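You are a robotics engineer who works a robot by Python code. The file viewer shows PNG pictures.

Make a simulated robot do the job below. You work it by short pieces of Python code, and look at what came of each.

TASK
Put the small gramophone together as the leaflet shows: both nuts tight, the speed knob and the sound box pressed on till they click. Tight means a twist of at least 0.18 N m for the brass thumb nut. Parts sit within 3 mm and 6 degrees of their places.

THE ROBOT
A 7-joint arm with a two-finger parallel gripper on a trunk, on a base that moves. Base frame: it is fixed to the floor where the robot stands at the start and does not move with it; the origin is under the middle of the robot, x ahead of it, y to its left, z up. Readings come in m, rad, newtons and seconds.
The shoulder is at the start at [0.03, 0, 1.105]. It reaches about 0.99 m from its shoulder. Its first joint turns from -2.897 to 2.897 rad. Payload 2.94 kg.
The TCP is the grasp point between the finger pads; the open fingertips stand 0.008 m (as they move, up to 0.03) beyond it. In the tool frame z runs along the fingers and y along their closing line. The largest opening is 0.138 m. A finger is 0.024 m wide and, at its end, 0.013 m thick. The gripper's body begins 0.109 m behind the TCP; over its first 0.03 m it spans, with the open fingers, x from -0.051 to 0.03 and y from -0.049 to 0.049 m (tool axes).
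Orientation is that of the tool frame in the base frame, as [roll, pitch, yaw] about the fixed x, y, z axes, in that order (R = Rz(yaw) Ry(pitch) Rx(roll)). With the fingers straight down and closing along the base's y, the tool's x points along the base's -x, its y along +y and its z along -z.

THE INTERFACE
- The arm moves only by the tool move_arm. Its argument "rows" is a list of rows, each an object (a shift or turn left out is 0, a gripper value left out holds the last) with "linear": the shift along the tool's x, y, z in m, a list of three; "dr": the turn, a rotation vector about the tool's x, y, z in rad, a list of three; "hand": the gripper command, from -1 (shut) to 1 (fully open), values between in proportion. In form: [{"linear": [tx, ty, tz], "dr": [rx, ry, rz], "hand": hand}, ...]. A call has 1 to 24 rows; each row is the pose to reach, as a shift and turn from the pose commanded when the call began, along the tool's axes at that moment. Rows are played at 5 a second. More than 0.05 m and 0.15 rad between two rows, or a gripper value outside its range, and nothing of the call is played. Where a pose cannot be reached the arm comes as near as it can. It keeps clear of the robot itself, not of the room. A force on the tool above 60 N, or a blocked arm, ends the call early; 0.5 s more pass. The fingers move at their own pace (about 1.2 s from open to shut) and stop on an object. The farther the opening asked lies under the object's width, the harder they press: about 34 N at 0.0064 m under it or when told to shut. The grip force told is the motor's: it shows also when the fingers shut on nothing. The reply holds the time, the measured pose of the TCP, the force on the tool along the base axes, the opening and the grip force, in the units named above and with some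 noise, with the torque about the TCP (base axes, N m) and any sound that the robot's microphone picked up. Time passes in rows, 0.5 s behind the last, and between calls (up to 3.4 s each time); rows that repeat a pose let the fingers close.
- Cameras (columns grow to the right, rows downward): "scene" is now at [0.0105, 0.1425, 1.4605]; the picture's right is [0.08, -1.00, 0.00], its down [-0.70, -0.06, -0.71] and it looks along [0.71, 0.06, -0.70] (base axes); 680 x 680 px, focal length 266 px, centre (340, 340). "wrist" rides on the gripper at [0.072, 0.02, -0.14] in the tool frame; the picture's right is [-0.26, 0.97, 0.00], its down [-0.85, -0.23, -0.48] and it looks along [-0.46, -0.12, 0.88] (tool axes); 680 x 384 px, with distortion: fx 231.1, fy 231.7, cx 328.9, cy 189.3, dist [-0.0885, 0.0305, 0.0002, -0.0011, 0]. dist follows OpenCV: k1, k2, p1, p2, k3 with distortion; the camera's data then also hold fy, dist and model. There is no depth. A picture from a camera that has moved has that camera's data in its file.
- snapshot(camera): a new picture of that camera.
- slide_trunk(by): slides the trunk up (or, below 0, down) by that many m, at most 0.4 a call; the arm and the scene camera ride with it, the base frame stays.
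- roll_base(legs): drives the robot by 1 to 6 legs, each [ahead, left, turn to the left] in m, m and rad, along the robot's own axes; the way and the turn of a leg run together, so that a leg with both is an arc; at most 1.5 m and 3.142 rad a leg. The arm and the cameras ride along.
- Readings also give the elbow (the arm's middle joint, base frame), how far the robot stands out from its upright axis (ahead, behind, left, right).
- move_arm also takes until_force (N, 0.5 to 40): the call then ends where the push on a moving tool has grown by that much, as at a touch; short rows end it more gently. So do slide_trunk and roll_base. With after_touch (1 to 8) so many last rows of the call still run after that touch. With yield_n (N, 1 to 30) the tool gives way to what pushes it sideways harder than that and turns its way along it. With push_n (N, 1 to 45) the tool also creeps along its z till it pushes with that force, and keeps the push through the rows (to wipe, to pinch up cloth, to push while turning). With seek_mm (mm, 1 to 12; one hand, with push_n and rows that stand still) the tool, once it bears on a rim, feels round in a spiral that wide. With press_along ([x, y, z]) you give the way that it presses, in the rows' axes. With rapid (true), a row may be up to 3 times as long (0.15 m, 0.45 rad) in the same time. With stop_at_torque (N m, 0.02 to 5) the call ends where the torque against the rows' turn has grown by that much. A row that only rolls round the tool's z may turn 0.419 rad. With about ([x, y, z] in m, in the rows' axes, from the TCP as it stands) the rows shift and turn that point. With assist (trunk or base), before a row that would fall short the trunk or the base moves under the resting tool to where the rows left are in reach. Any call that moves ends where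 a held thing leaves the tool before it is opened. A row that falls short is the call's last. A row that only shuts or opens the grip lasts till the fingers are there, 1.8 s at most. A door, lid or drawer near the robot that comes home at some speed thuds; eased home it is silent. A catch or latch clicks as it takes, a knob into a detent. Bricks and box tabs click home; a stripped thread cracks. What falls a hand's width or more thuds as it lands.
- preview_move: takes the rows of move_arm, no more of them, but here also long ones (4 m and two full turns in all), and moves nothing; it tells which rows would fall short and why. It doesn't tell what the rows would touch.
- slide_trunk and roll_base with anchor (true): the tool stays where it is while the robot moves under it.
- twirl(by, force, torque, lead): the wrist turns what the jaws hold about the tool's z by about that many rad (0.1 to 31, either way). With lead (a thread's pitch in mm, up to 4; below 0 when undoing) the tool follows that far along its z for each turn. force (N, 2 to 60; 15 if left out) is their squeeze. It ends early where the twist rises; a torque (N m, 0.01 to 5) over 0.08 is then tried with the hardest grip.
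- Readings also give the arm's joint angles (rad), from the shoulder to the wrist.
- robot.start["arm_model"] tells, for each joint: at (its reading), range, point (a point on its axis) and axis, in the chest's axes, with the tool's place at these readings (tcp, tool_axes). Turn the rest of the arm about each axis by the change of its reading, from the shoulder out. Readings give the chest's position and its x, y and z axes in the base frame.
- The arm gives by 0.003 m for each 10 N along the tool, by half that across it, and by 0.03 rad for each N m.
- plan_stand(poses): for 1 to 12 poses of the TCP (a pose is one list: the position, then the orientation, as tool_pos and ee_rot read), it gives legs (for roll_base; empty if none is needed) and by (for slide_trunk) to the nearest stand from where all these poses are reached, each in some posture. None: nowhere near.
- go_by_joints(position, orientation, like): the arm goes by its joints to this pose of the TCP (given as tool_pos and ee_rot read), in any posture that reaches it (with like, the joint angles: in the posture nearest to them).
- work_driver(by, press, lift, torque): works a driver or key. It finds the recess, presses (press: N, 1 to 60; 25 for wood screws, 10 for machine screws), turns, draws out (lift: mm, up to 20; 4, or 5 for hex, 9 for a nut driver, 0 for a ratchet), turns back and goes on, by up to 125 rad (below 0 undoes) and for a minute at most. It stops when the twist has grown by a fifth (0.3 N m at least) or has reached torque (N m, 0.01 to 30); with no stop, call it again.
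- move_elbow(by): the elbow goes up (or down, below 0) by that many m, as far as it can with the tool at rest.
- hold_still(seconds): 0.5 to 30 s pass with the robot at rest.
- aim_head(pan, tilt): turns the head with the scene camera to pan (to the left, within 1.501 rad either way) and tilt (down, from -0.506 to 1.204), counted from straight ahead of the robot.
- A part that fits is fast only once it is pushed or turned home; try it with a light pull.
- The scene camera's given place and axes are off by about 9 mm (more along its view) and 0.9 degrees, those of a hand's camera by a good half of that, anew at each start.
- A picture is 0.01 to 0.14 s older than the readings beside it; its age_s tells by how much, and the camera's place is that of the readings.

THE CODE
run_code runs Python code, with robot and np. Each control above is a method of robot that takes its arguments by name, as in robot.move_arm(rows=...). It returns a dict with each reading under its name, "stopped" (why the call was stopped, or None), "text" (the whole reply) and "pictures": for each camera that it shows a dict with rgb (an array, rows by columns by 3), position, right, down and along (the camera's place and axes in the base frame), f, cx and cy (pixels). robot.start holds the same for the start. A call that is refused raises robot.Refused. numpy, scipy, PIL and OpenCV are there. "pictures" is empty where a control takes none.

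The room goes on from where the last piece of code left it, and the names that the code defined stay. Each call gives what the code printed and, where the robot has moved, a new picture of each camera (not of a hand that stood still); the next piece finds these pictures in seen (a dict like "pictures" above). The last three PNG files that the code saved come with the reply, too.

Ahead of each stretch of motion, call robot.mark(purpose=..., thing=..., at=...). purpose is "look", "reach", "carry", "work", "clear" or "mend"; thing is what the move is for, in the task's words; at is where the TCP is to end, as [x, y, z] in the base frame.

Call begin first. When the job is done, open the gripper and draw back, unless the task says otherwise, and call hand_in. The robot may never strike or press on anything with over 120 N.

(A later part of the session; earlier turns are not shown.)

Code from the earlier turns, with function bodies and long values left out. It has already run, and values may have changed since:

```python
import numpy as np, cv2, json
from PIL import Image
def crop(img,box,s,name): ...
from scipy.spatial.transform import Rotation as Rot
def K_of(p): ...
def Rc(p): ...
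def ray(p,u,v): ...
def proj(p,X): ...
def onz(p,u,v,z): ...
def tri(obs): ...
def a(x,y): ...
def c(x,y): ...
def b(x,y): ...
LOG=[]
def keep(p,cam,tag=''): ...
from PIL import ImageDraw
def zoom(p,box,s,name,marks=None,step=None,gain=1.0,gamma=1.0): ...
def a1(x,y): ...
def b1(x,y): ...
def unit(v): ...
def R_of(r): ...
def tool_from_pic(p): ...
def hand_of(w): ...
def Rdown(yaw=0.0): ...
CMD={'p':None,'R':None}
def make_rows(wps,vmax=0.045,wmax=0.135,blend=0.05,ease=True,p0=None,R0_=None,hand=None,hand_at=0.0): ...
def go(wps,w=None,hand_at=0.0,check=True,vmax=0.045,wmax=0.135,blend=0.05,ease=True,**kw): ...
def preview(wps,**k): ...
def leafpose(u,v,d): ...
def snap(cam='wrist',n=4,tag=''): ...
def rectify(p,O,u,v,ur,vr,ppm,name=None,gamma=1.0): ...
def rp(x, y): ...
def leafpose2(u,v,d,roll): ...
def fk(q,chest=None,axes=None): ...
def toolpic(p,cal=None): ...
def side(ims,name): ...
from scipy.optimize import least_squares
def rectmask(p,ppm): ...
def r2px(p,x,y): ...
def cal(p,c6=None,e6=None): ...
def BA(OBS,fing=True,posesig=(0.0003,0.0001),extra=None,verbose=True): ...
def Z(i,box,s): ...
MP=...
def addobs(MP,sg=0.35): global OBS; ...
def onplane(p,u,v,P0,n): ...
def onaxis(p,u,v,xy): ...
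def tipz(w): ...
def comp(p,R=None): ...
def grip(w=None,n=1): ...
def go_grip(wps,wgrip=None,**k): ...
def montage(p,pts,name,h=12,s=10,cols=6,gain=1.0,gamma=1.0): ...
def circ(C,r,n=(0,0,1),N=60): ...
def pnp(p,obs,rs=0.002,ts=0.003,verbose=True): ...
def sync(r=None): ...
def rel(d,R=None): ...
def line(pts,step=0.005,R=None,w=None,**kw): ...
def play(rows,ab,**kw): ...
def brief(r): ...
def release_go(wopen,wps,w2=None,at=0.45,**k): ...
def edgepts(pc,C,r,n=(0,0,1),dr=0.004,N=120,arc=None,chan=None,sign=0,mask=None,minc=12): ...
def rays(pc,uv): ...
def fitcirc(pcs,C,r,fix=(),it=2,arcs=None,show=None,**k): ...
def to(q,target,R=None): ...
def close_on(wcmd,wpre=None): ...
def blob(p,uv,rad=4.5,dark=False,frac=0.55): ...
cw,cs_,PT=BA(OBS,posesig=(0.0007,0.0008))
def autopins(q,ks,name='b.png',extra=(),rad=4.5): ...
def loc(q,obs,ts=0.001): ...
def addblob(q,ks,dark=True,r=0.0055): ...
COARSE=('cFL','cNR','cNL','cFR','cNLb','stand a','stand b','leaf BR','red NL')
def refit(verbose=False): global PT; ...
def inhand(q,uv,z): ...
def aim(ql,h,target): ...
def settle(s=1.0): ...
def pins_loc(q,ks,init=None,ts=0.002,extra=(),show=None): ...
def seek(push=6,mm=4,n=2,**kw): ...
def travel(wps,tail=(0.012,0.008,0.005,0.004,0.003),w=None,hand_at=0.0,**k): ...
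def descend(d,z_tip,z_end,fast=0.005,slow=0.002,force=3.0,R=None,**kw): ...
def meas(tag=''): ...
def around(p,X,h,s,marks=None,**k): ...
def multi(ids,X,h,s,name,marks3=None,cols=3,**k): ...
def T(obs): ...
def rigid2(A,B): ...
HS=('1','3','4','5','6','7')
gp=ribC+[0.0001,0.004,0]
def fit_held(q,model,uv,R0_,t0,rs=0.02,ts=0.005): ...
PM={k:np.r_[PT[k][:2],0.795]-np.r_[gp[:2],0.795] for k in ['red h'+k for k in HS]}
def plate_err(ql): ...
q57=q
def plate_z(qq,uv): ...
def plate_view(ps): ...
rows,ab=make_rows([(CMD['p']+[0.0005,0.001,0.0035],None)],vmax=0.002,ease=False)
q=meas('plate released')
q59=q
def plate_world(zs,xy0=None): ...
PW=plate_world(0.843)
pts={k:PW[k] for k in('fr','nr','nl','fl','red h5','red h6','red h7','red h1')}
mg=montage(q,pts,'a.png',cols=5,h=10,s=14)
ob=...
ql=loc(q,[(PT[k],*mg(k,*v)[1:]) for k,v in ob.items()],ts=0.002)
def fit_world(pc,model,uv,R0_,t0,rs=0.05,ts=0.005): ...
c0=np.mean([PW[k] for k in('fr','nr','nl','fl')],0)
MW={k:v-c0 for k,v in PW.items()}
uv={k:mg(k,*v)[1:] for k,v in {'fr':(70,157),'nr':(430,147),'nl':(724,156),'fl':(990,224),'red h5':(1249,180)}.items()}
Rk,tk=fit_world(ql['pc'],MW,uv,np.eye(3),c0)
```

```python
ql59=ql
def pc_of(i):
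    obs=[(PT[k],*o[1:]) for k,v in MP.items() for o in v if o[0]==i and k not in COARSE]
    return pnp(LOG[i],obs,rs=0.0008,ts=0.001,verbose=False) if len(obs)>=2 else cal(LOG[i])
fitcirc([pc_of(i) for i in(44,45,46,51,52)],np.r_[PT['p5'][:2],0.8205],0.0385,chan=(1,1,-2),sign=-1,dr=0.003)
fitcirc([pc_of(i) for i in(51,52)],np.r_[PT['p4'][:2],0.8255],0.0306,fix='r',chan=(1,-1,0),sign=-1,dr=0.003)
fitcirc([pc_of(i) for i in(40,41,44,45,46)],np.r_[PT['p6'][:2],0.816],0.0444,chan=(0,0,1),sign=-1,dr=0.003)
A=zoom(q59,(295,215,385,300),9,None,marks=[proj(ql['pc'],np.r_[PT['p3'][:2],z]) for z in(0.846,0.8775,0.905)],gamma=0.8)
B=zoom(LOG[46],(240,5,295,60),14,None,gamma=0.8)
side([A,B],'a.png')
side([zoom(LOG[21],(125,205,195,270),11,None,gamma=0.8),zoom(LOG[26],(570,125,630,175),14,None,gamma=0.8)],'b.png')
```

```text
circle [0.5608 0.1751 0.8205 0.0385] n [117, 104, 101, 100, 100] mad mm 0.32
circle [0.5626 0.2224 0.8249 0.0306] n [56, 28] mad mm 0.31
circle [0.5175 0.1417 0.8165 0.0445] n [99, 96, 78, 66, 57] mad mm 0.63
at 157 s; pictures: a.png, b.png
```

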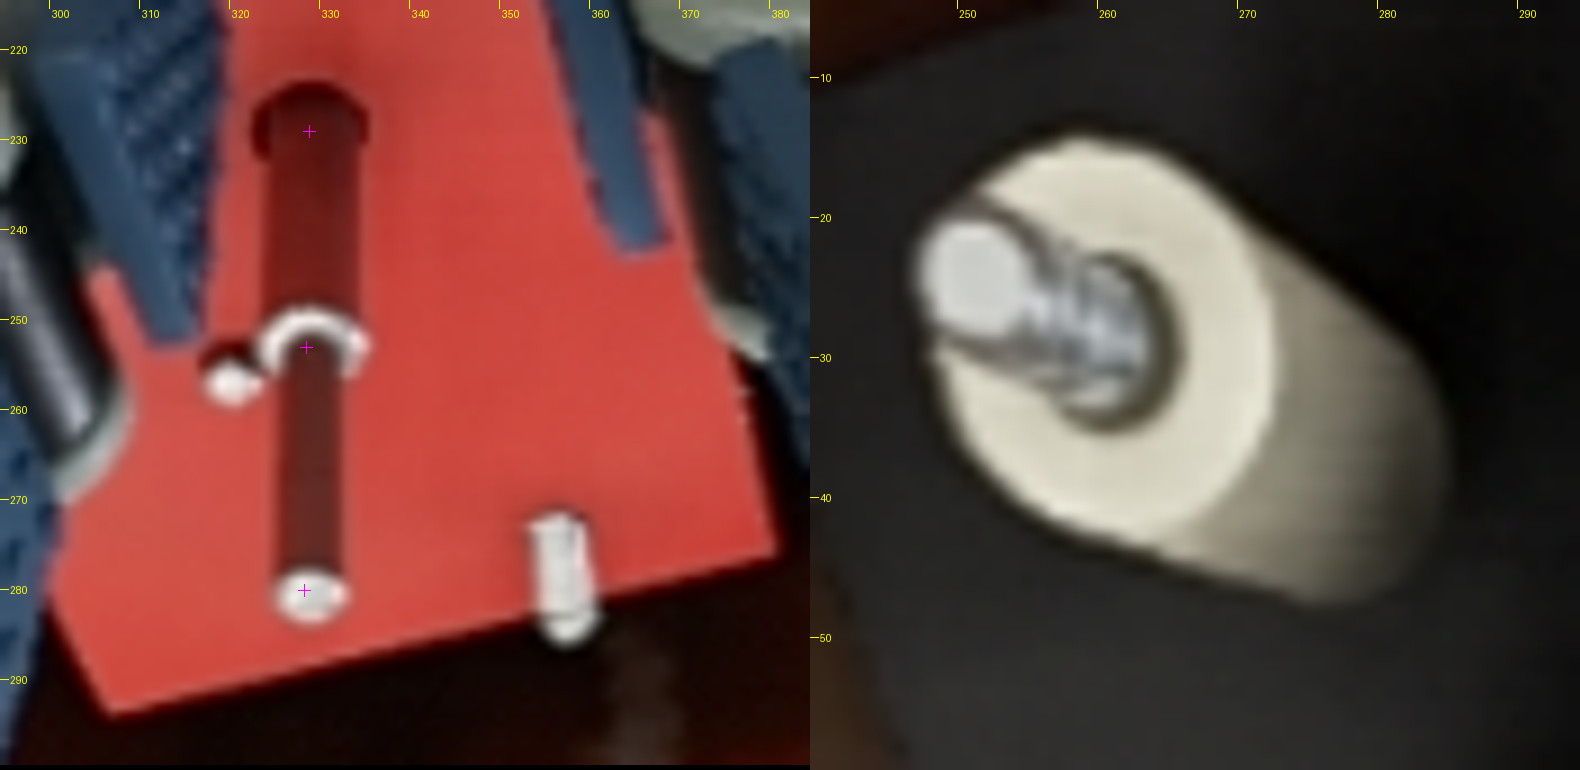

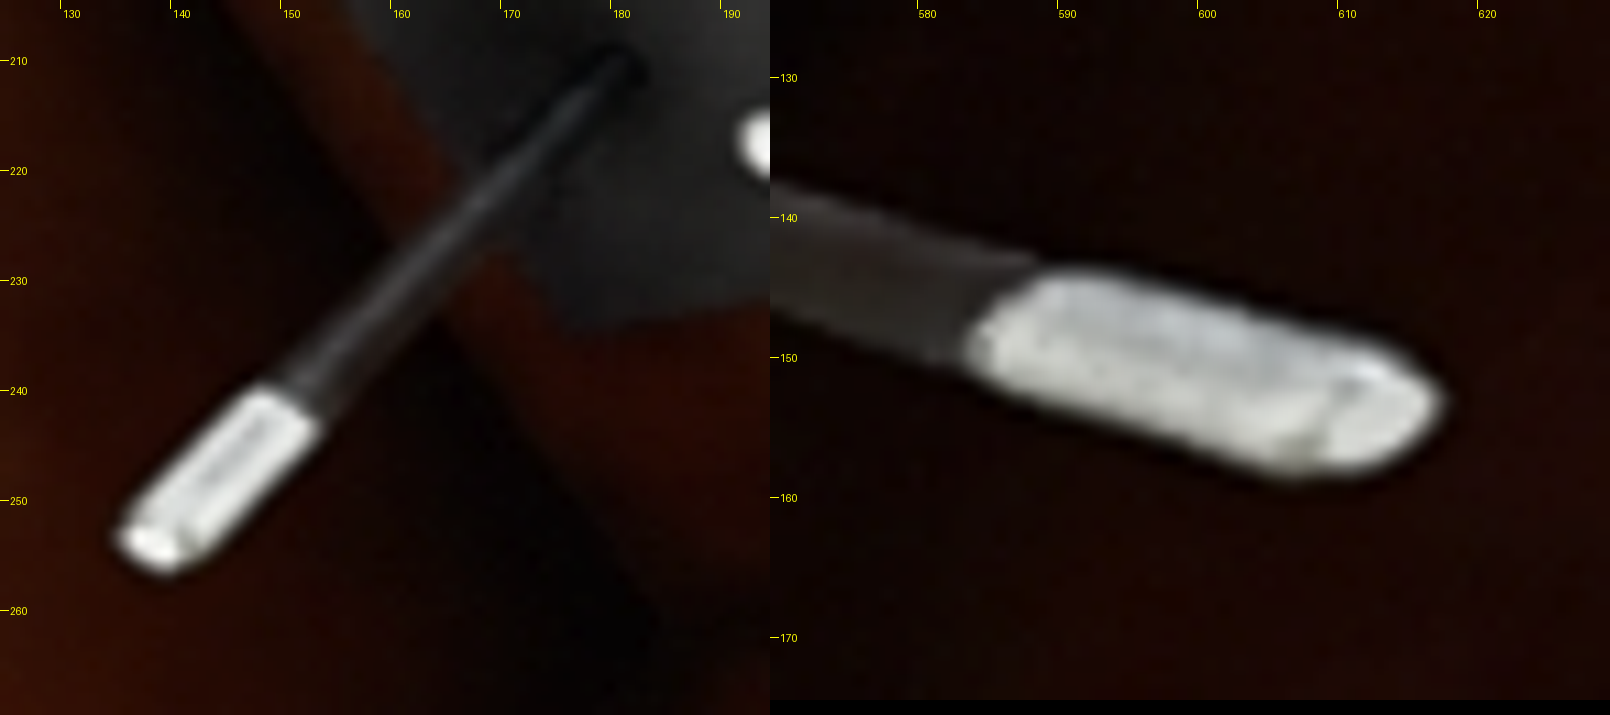

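```python
robot.mark(purpose='mend',thing='red plate',at=[0.5263,0.2032,0.876])
CMD['p']=ql['tp'].copy()
p0,Ra=CMD['p'].copy(),CMD['R'].copy()
def seq(steps,**kw):
    """steps: (world shift, world rotation vector, opening or None), each from the pose at the start"""
    p0,Ra=CMD['p'].copy(),CMD['R'].copy();rows=[];ab=[]
    for d,rv,w in steps:
        R=Rot.from_rotvec(rv).as_matrix()@Ra;row={'linear':(Ra.T@np.array(d,float)).tolist(),'dr':Rot.from_matrix(Ra.T@R).as_rotvec().tolist()}
        if w is not None: row['hand']=-1.0 if w<=0 else hand_of(w)
        rows.append(row);ab.append((p0+d,R))
    return play(rows,ab,**kw)
dd=[-0.0011,0.0002,-0.0005];ty=0.004
seq([(dd,[0,ty,-0.004],0.016),(dd,[0,ty,-0.004],0.005),(dd,[0,ty,-0.004],None),(dd,[0,ty,-0.010],None),(dd,[0,ty,-0.016],None),(dd,[0,ty,-0.016],None)])
q=meas('plate swivelled')
plate_view([q59,q])
```

```text
tool_pos=[0.5246, 0.205, 0.8757] | ee_rot=[3.14, 0.003, -1.617] | ft_force=[1.0, 0.3, 0.1] | torque=[0.06, 0.01, 0.06] | gripper_width=0.0122 | grip_force=20.6 | joint angles=[0.85, 0.534, 0.389, 1.984, -0.307, 0.684, -1.791]
pic 60 at [0.5256 0.204  0.8761] | minus old cmd: pic [ 0.1  0.6 -0.5] read [-1.8  1.8 -1.1] fk [-1.9  1.4 -1.6] rot [1.1 2.5 3.9] tilt [-1.6  4.2]
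at 159 s; pictures: scene, wrist, a.png
```

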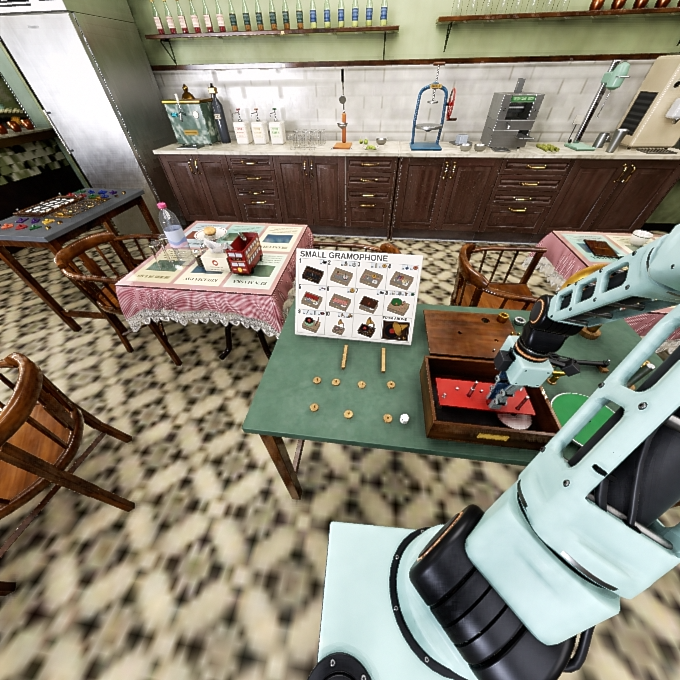

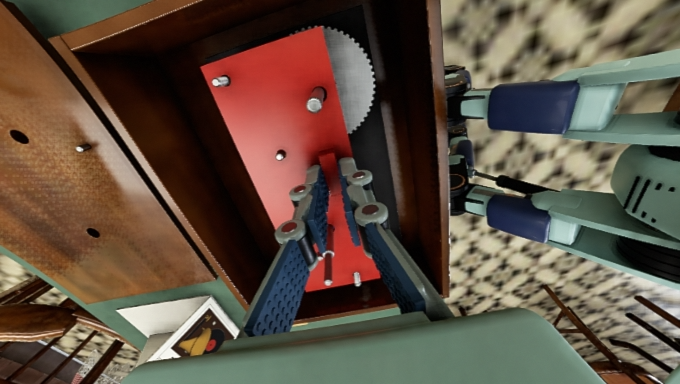

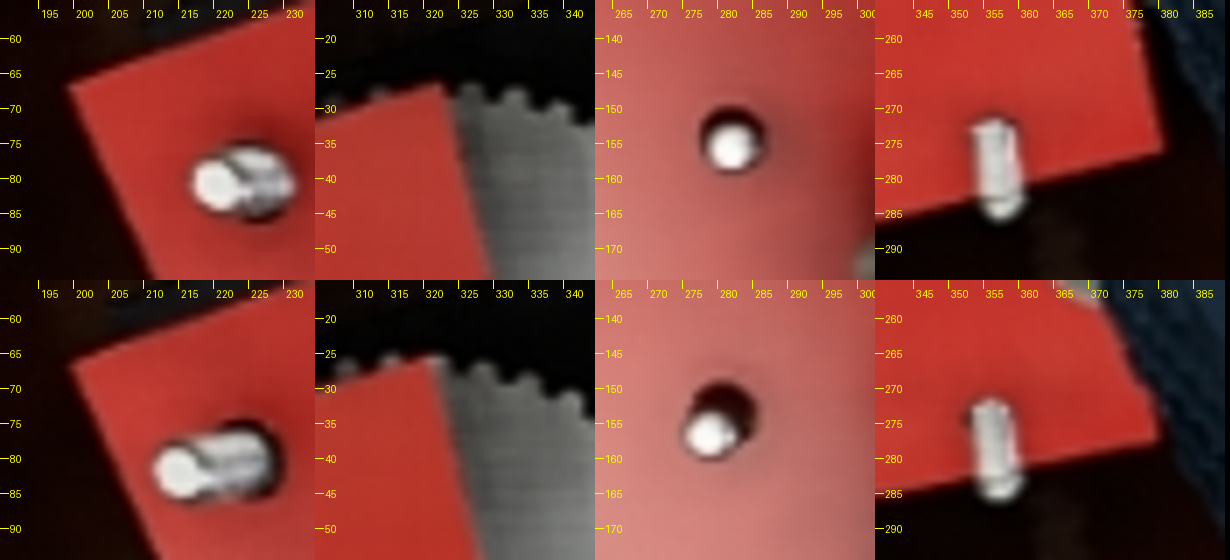

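```python
q60=q
plate_z(q,{'fr':(199.5,66.3),'nr':(320.3,25.2),'nl':(380.2,277.4),'red h5':(280.6,153.4),'red h7':(224.2,80.3)})
N1,e=T([(36,196,63.5),(37,134,60),(1,279,244),(9,539,368.5)]);print(N1,e)
N2,e=T([(24,85,147),(25,72,153),(26,30,162),(1,196,179),(9,640,454)]);print(N2,e)
xn1=fitcirc([cal(LOG[i]) for i in(36,37,1)],N1,0.012,chan=(1,0.5,-1),sign=-1,dr=0.003,show='a.png')
xn2=fitcirc([cal(LOG[i]) for i in(24,25,1)],N2,0.012,chan=(1,0.5,-1),sign=-1,dr=0.003,show='b.png')
```

```text
held: d rot mrad [20.2 -0.7 -4.3] d pos mm [-0.22 -0.1  -0.47] rms 0.39
[('1', 0.8451), ('3', 0.8448), ('4', 0.8449), ('5', 0.8445), ('6', 0.8435), ('7', 0.8444)]
[ 0.7003 -0.0148  0.7919] [0.7 0.3 0.9 0. ]
[ 0.4429 -0.1458  0.7907] [0.2 0.6 0.5 0.3 0.5]
circle [ 0.7015 -0.0148  0.791   0.0132] n [120, 120, 120] mad mm 0.14
circle [ 0.4433 -0.1467  0.7904  0.0132] n [120, 120, 120] mad mm 0.18
at 159 s; pictures: a.png, b.png
```

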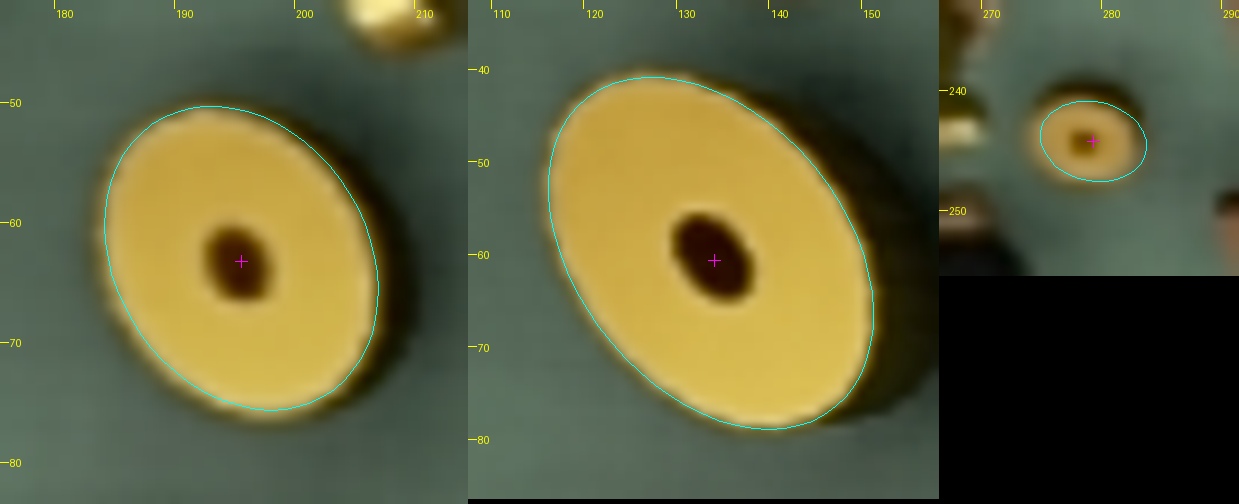

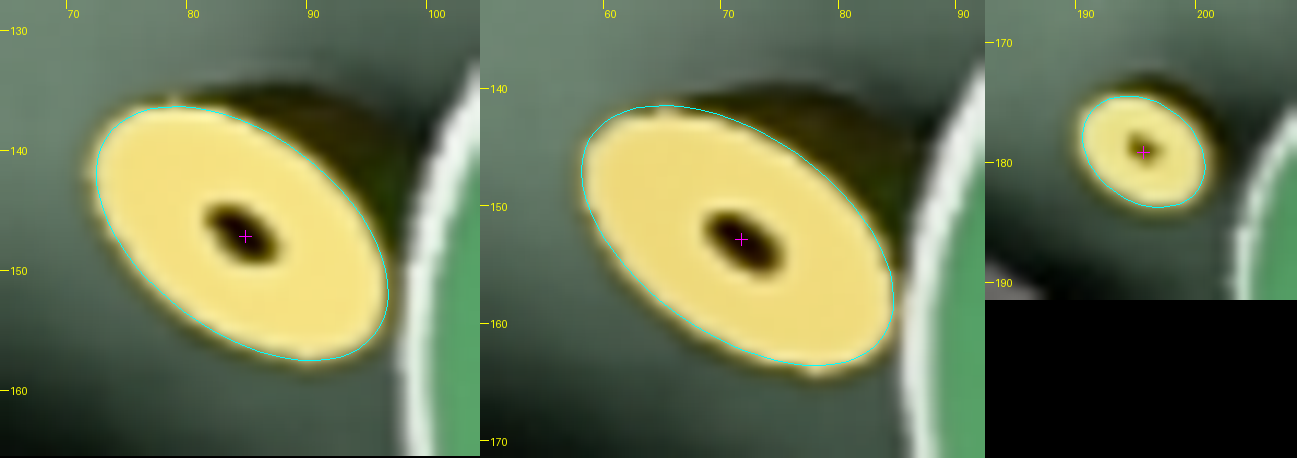

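```python
TT,e=T([(24,174,188),(25,166.5,197),(26,144,212.5),(18,76.5,173),(9,589,420)]);print('tt',TT,e)
RC_,e=T([(24,48,215),(25,33,224),(1,172,210),(9,672,430),(0,486.5,383.7)]);print('rec',RC_,e)
xt=fitcirc([cal(LOG[i]) for i in(24,25,26,36)],TT,0.082,chan=(1,0,1),sign=-1,dr=0.006)
xr=fitcirc([cal(LOG[i]) for i in(24,25,1,0)],RC_,0.082,chan=(-1,1,0),sign=1,dr=0.008,minc=4)
zoom(LOG[24],(0,90,300,384),4,'a.png',gamma=0.8,marks=[proj(cal(LOG[24]),circ(xt[:3],xt[3])),proj(cal(LOG[24]),circ(xr[:3],xr[3]))])
zoom(LOG[36],(0,0,300,320),4,'b.png',gamma=0.8)
zoom(LOG[18],(0,200,380,384),4,'c.png',gamma=0.8);
```

```text
tt [ 0.5167 -0.0542  0.809 ] [0.7 1.  0.3 0.5 1. ]
rec [ 0.5077 -0.255   0.8021] [1.  1.6 2.4 1.2 0.9]
circle [ 0.5158 -0.0516  0.8101  0.0882] n [120, 120, 110, 42] mad mm 0.25
circle [ 0.5065 -0.2517  0.8043  0.0871] n [37, 33, 68, 91] mad mm 0.58
at 159 s; pictures: a.png, b.png, c.png
```

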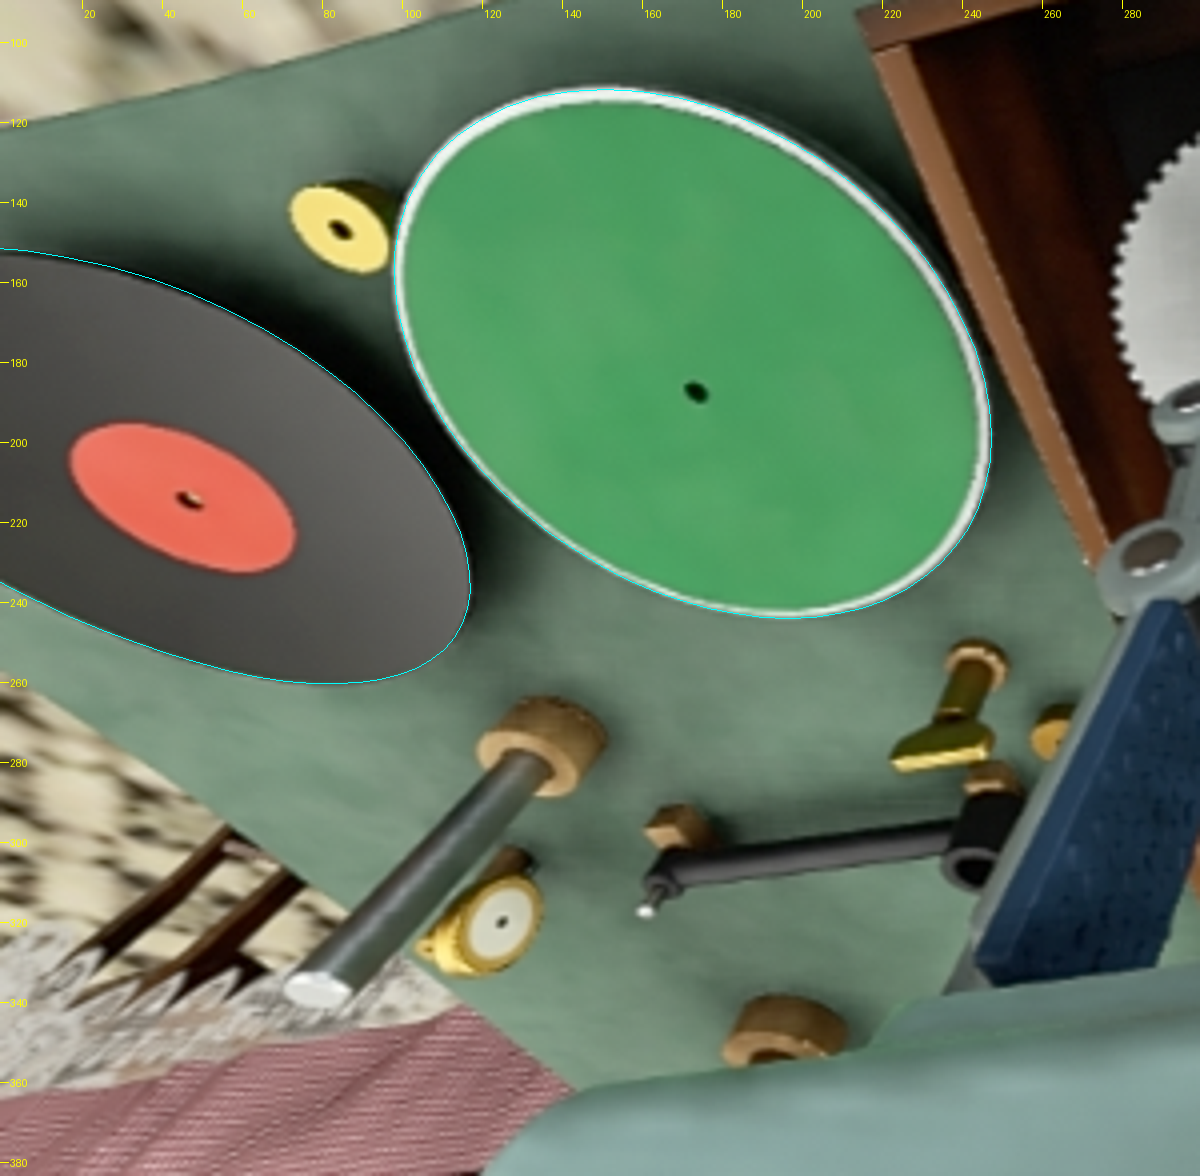

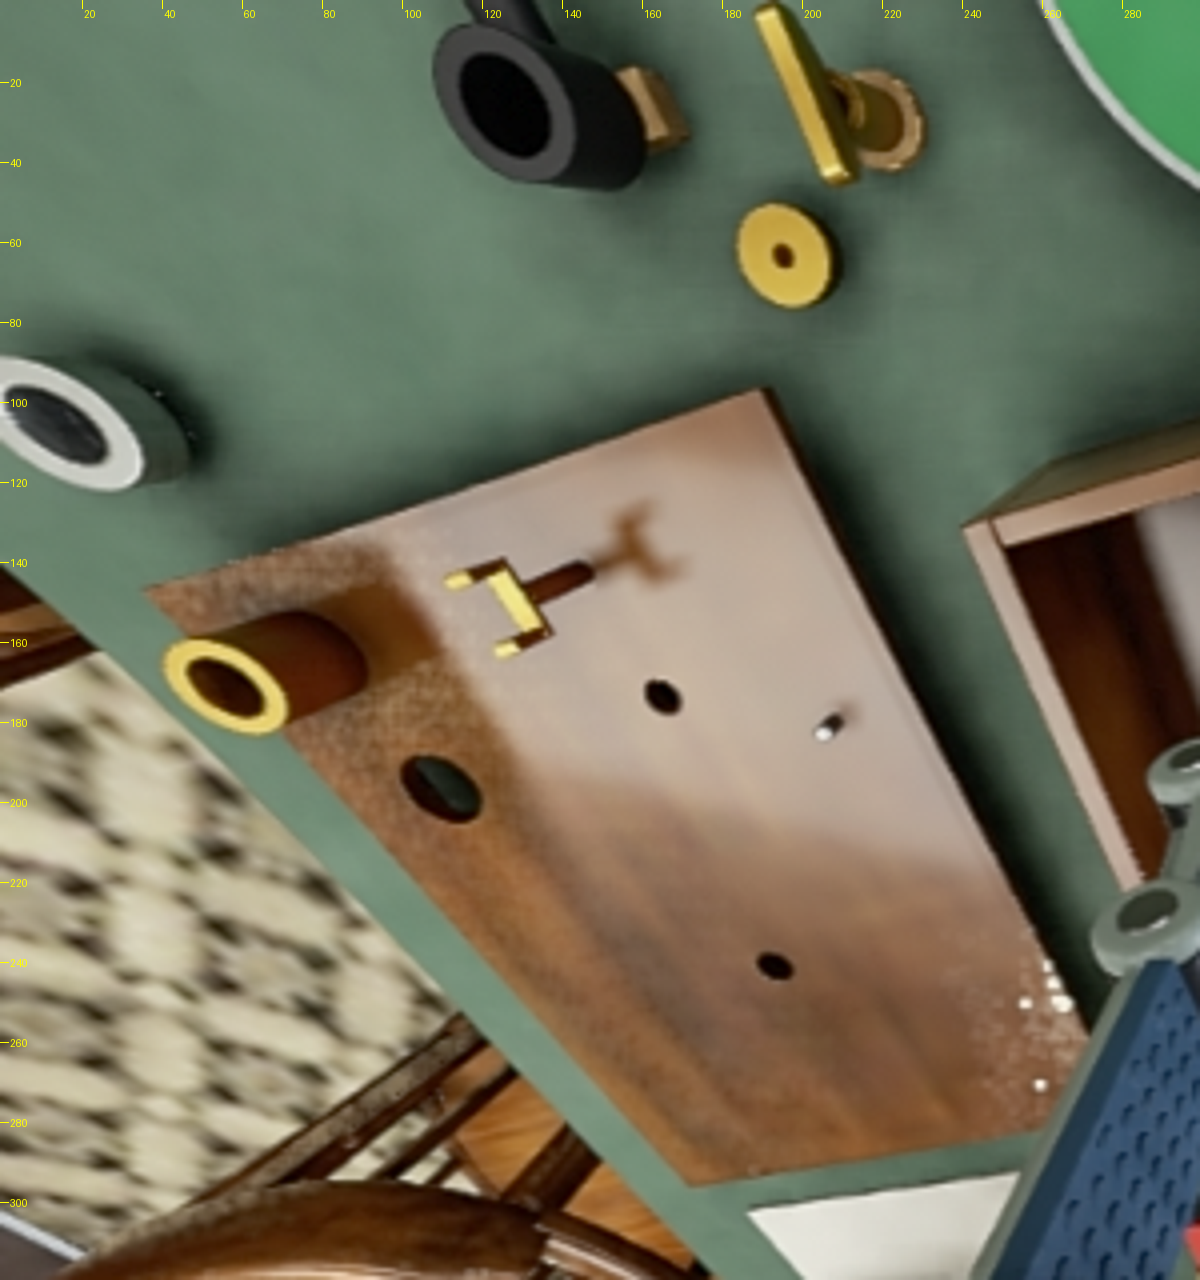

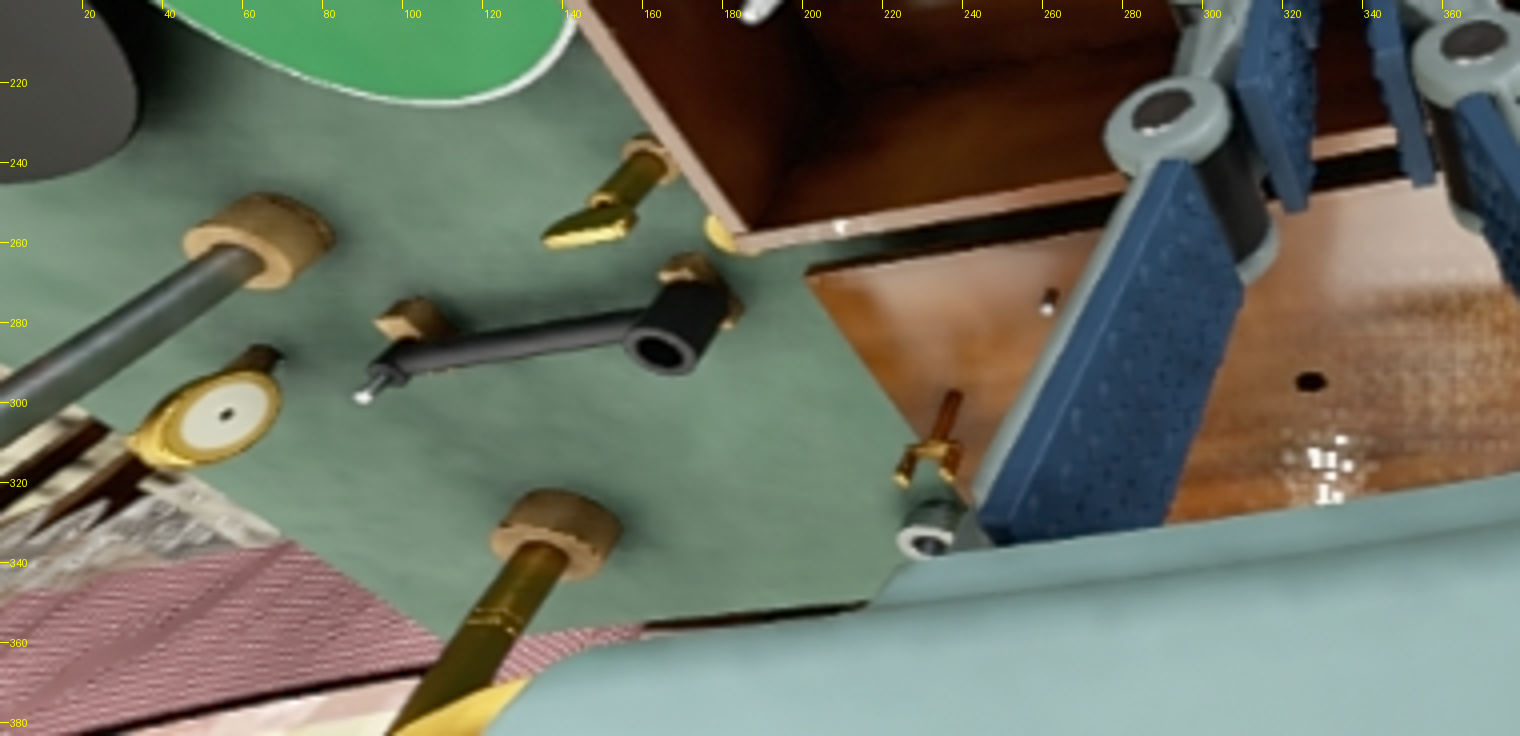

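```python
side([zoom(LOG[29],(400,0,680,300),3.2,None,gamma=0.8),zoom(LOG[55],(400,0,680,300),3.2,None,gamma=0.8)],'a.png')
side([zoom(LOG[36],(440,60,680,330),3.5,None,gamma=0.8),zoom(LOG[38],(380,0,680,200),3.2,None,gamma=0.8)],'b.png')
for i,uvs in((24,[(0,120),(60,105),(110,91)]),(36,[(457,10),(458,60)]),(38,[(389,10),(403,140),(411,290)]),(42,[(521,10),(490,280)])):
    print(i,[onz(cal(LOG[i]),u,v,0.778)[:2] for u,v in uvs])
```

```text
24 [array([ 0.3929, -0.2263]), array([ 0.3944, -0.1497]), array([ 0.3971, -0.0832])]
36 [array([0.4032, 0.0209]), array([0.4051, 0.0719])]
38 [array([0.4193, 0.4754]), array([0.4266, 0.5921]), array([0.4475, 0.837 ])]
42 [array([0.4177, 0.3828]), array([0.4302, 0.7358])]
at 159 s; pictures: a.png, b.png
```

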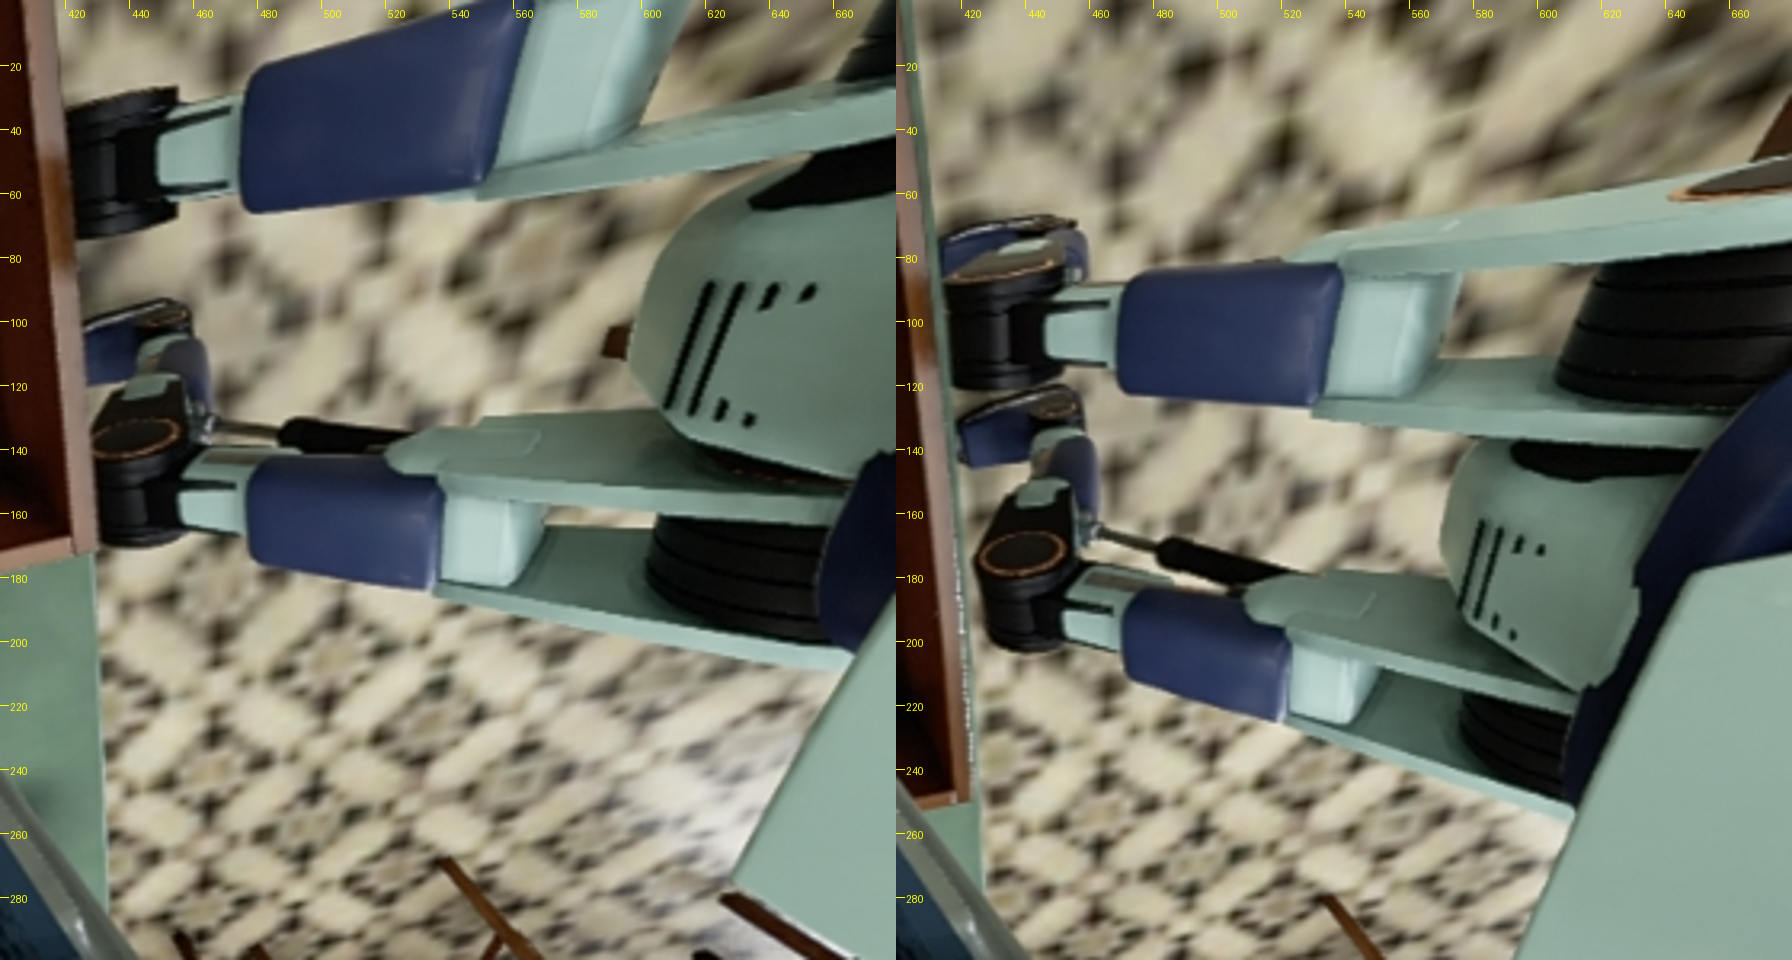

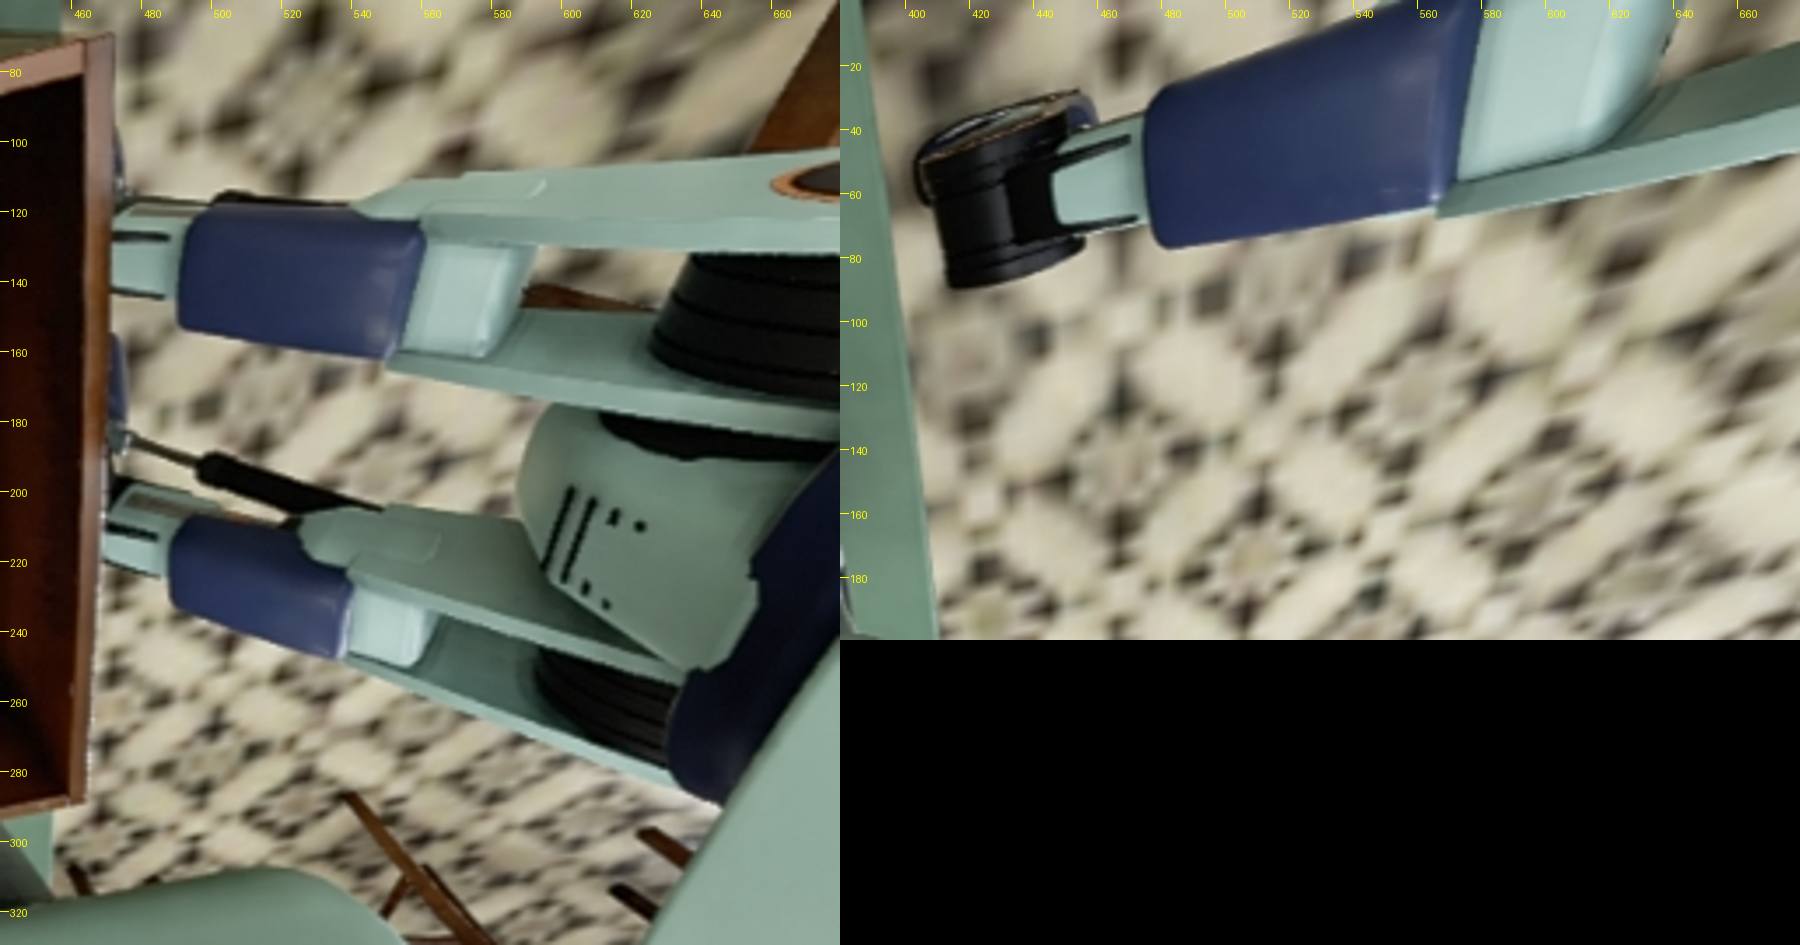

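```python
A=Z(29,(400,0),3.2);B=Z(55,(400-896/3.2,0),3.2);C=Z(36,(440,60),3.5)
for k,v in {'thigh cover top L':[A(437,590),B(1283,722),C(345,657)],'thigh cover bot L':[A(252,556),B(1126,678),C(173,604)],'vent top':[A(711,286),B(1482,523),C(572,488)],'plate corner':[A(850,668),B(1573,820)],'knee':[A(138,438),B(1021,550)]}.items(): print(k,*T(v))
```

```text
thigh cover top L [0.1462 0.5921 0.653 ] [1.5 2.4 1.4]
thigh cover bot L [0.2288 0.5804 0.5718] [0.8 1.7 1.2]
vent top [0.1134 0.397  0.7285] [0.7 0.7 0.3]
plate corner [0.0859 0.5735 0.7968] [4.7 4.7]
knee [0.2517 0.5222 0.4165] [4. 4.]
at 159 s; pictures: none, as the robot has not moved
```

```python
EX=np.array([np.cos(np.radians(-1.9)),np.sin(np.radians(-1.9)),0]);EY=np.array([-EX[1],EX[0],0]);EZ=np.array([0,0,1.])
def ortho(pc,C,hx,hy,ppm,z=None,gamma=0.8,grid=0.01):
    """view from above in the case's axes: picture right = -y, up = +x"""
    C=np.array([C[0],C[1],C[2] if z is None else z])
    im=Image.fromarray(rectify(pc,C,-EY,EX,(-hy,hy),(-hx,hx),ppm,gamma=gamma));d=ImageDraw.Draw(im)
    for t in np.arange(-int(hy/grid),int(hy/grid)+1)*grid:
        X=(hy-t)*ppm;d.line([X,0,X,10],fill=(255,255,0));d.text((X+2,10),f'{t*1e3:.0f}',fill=(255,255,0))
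    for t in np.arange(-int(hx/grid),int(hx/grid)+1)*grid:
        Y=(hx-t)*ppm;d.line([0,Y,10,Y],fill=(255,255,0));d.text((12,Y-5),f'{t*1e3:.0f}',fill=(255,255,0))
    return im
side([ortho(pc_of(i),PT['p1'],0.03,0.05,6000,z=0.862) for i in(19,21,29)],'a.png')
side([ortho(pc_of(i),PT['p7'],0.03,0.05,6000,z=0.862) for i in(21,37,40)],'b.png')
tpc=cal(toolpic(q60))
ims=[]
for i in(12,53):
    tq=cal(toolpic(LOG[i])); tq['rgb']=LOG[i]['rgb']
    im=Image.fromarray(rectify(tq,np.array([0.012,0,0]),np.array([0,1.,0]),np.array([0,0,-1.]),(-0.07,0.07),(-0.04,0.11),6000,gamma=0.8));d=ImageDraw.Draw(im)
    for t in range(-60,70,10): d.line([(t+70)*6,0,(t+70)*6,900],fill=(255,255,0)) if t%20==0 else None; d.text(((t+70)*6+2,2),str(t),fill=(255,255,0))
    for t in range(-100,40,10): d.line([0,(t+110)*6,12,(t+110)*6],fill=(255,255,0)); d.text((14,(t+110)*6-5),str(t),fill=(255,255,0))
    ims.append(im)
side(ims,'c.png')
```

```text
at 159 s; pictures: a.png, b.png, c.png
```

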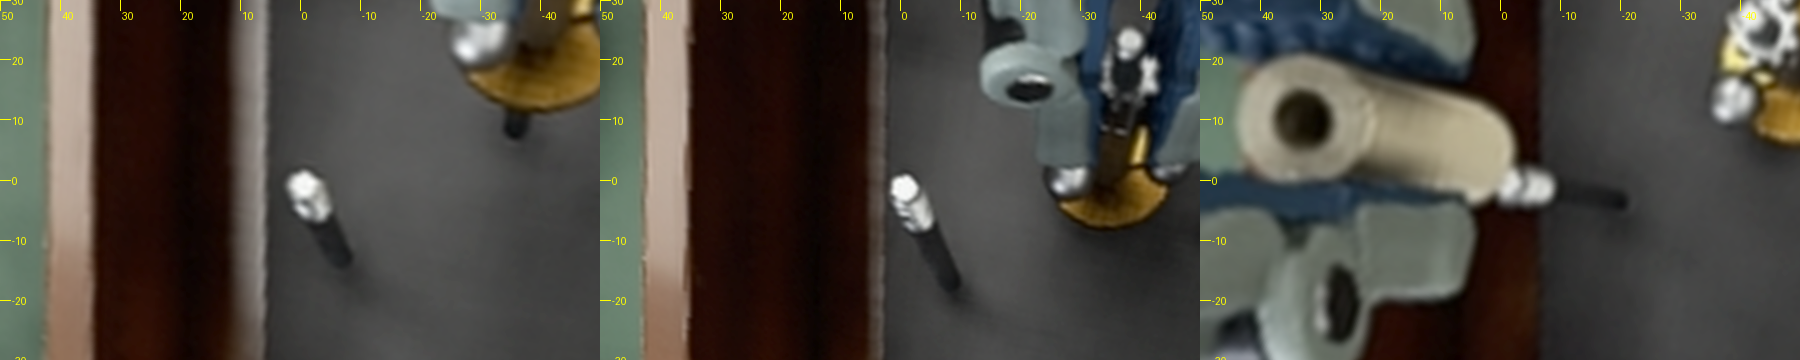

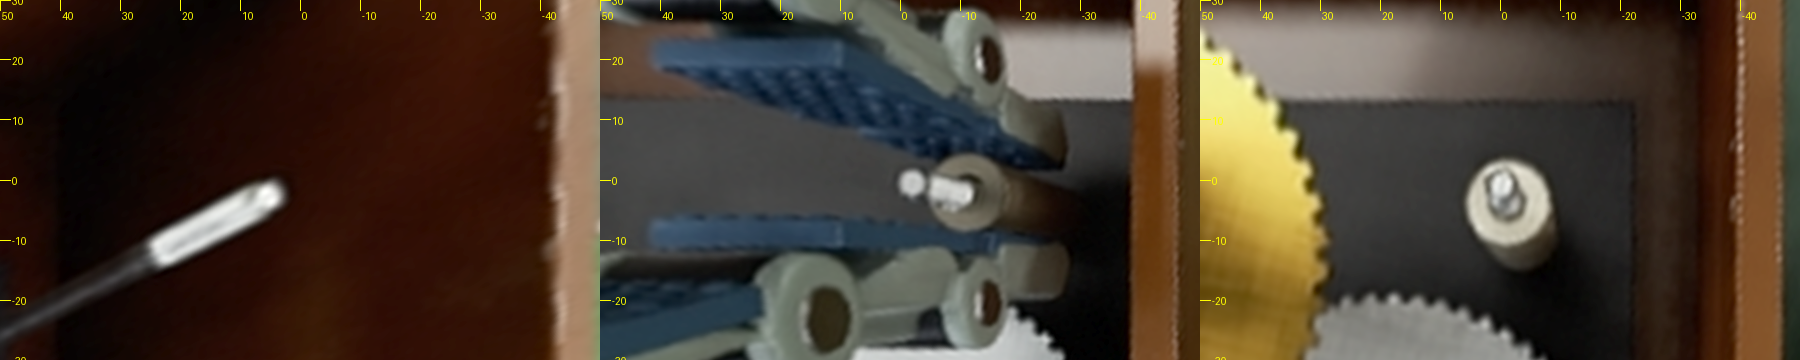

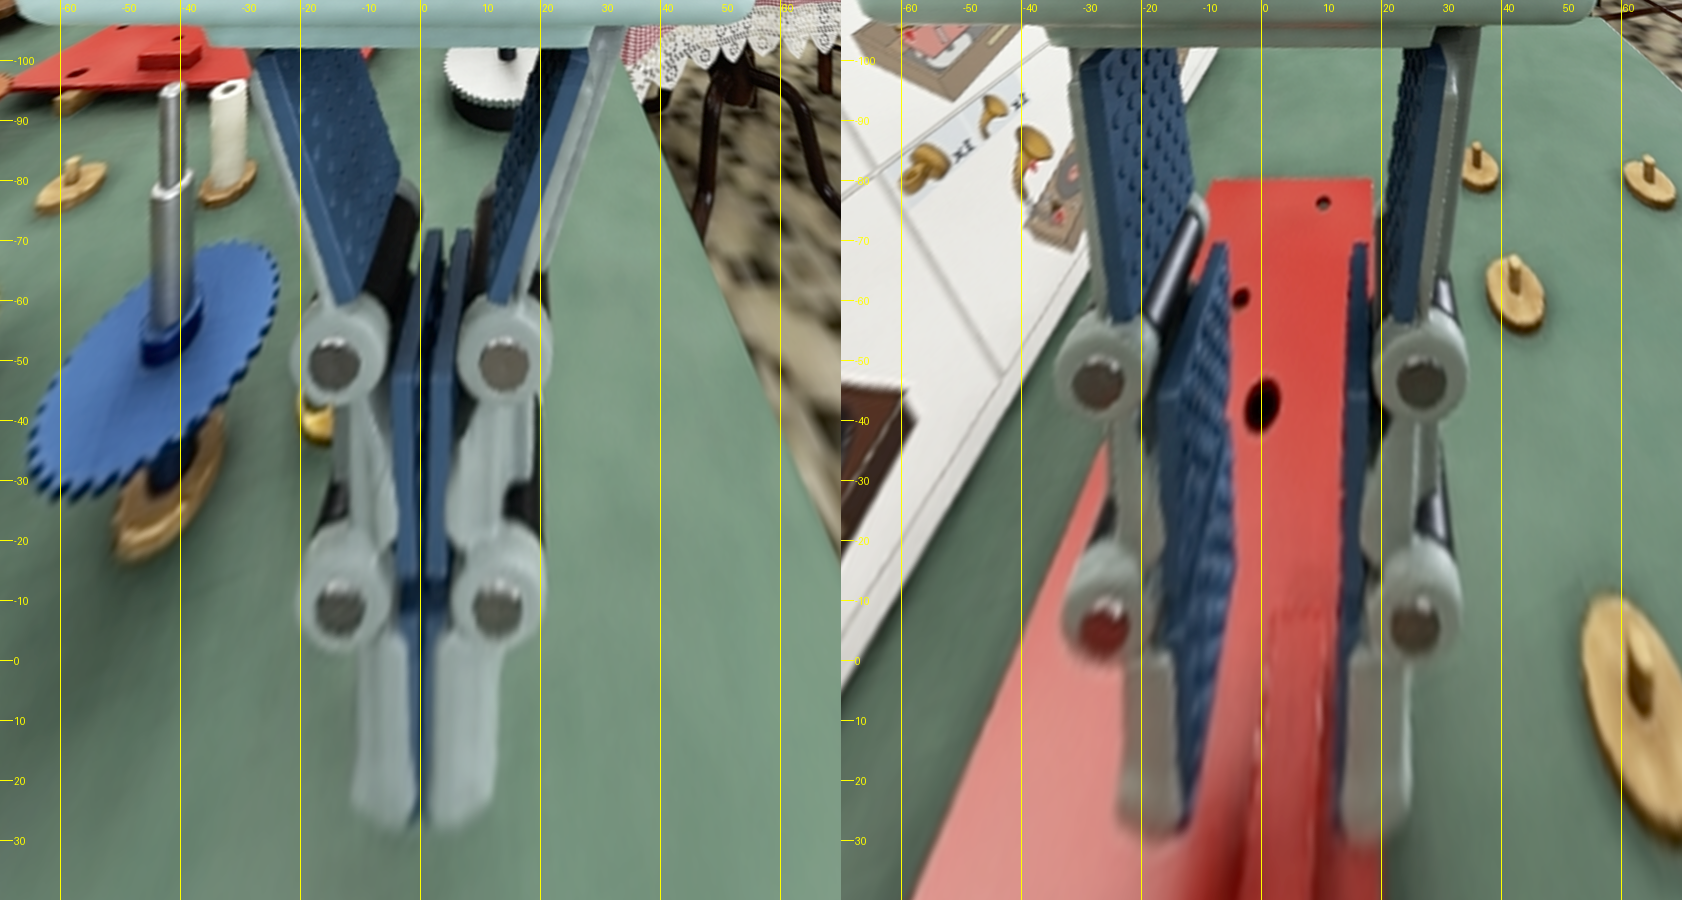

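```python
robot.mark(purpose='clear',thing='red plate',at=[0.526,0.204,0.95])
grip(0.024)
here=CMD['p'];Yn=Rdown(np.radians(83));N2=xn2[:3]
robot.mark(purpose='reach',thing='brass thumb nut',at=[N2[0],N2[1],0.81])
wp=[(np.array([here[0],here[1],0.97]),None,0.03),(np.array([N2[0],N2[1],0.945]),Yn,0.05),(np.array([N2[0],N2[1],0.85]),Yn)]
preview(wp+[(np.array([N2[0],N2[1],0.81]),Yn)])
travel(wp,tail=(0.012,0.008,0.005),w=0.036,hand_at=0.4)
q=meas('over nut2')
xq=fitcirc([cal(q)],N2,0.0134,fix='z',chan=(1,0.5,-1),sign=-1,dr=0.003,show='a.png');print(xq[:3]-q['tp'])
```

```text
tool_pos=[0.5247, 0.205, 0.8757] | ee_rot=[3.139, 0.004, -1.621] | ft_force=[1.3, -0.4, -0.1] | torque=[0.02, 0.01, 0.03] | gripper_width=0.0238 | grip_force=0.1 | joint angles=[0.848, 0.534, 0.389, 1.983, -0.305, 0.684, -1.787]
   >> mean force: [0.12, -0.03, -0.24]
15 rows: every row is in reach
tool_pos=[0.4431, -0.1467, 0.8493] | ee_rot=[3.136, 0.002, -1.694] | ft_force=[0.2, -0.2, 0.8] | torque=[0.03, -0.05, 0.02] | gripper_width=0.0353 | grip_force=0.1 | joint angles=[1.225, 1.04, 0.276, 1.054, -0.272, 1.082, -2.396]
pic 61 at [ 0.4431 -0.1469  0.85  ] | minus old cmd: pic [-0.1 -1.1 -0.2] read [-0.2 -0.  -0.7] fk [-0.7  0.1  0.8] rot [-0.8  3.5 -0.1] tilt [-3.5 -0.8]
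circle [ 0.4437 -0.1431  0.7904  0.0133] n [120] mad mm 0.06
[ 0.0006  0.0038 -0.0596]
at 163 s; pictures: scene, wrist, a.png
```

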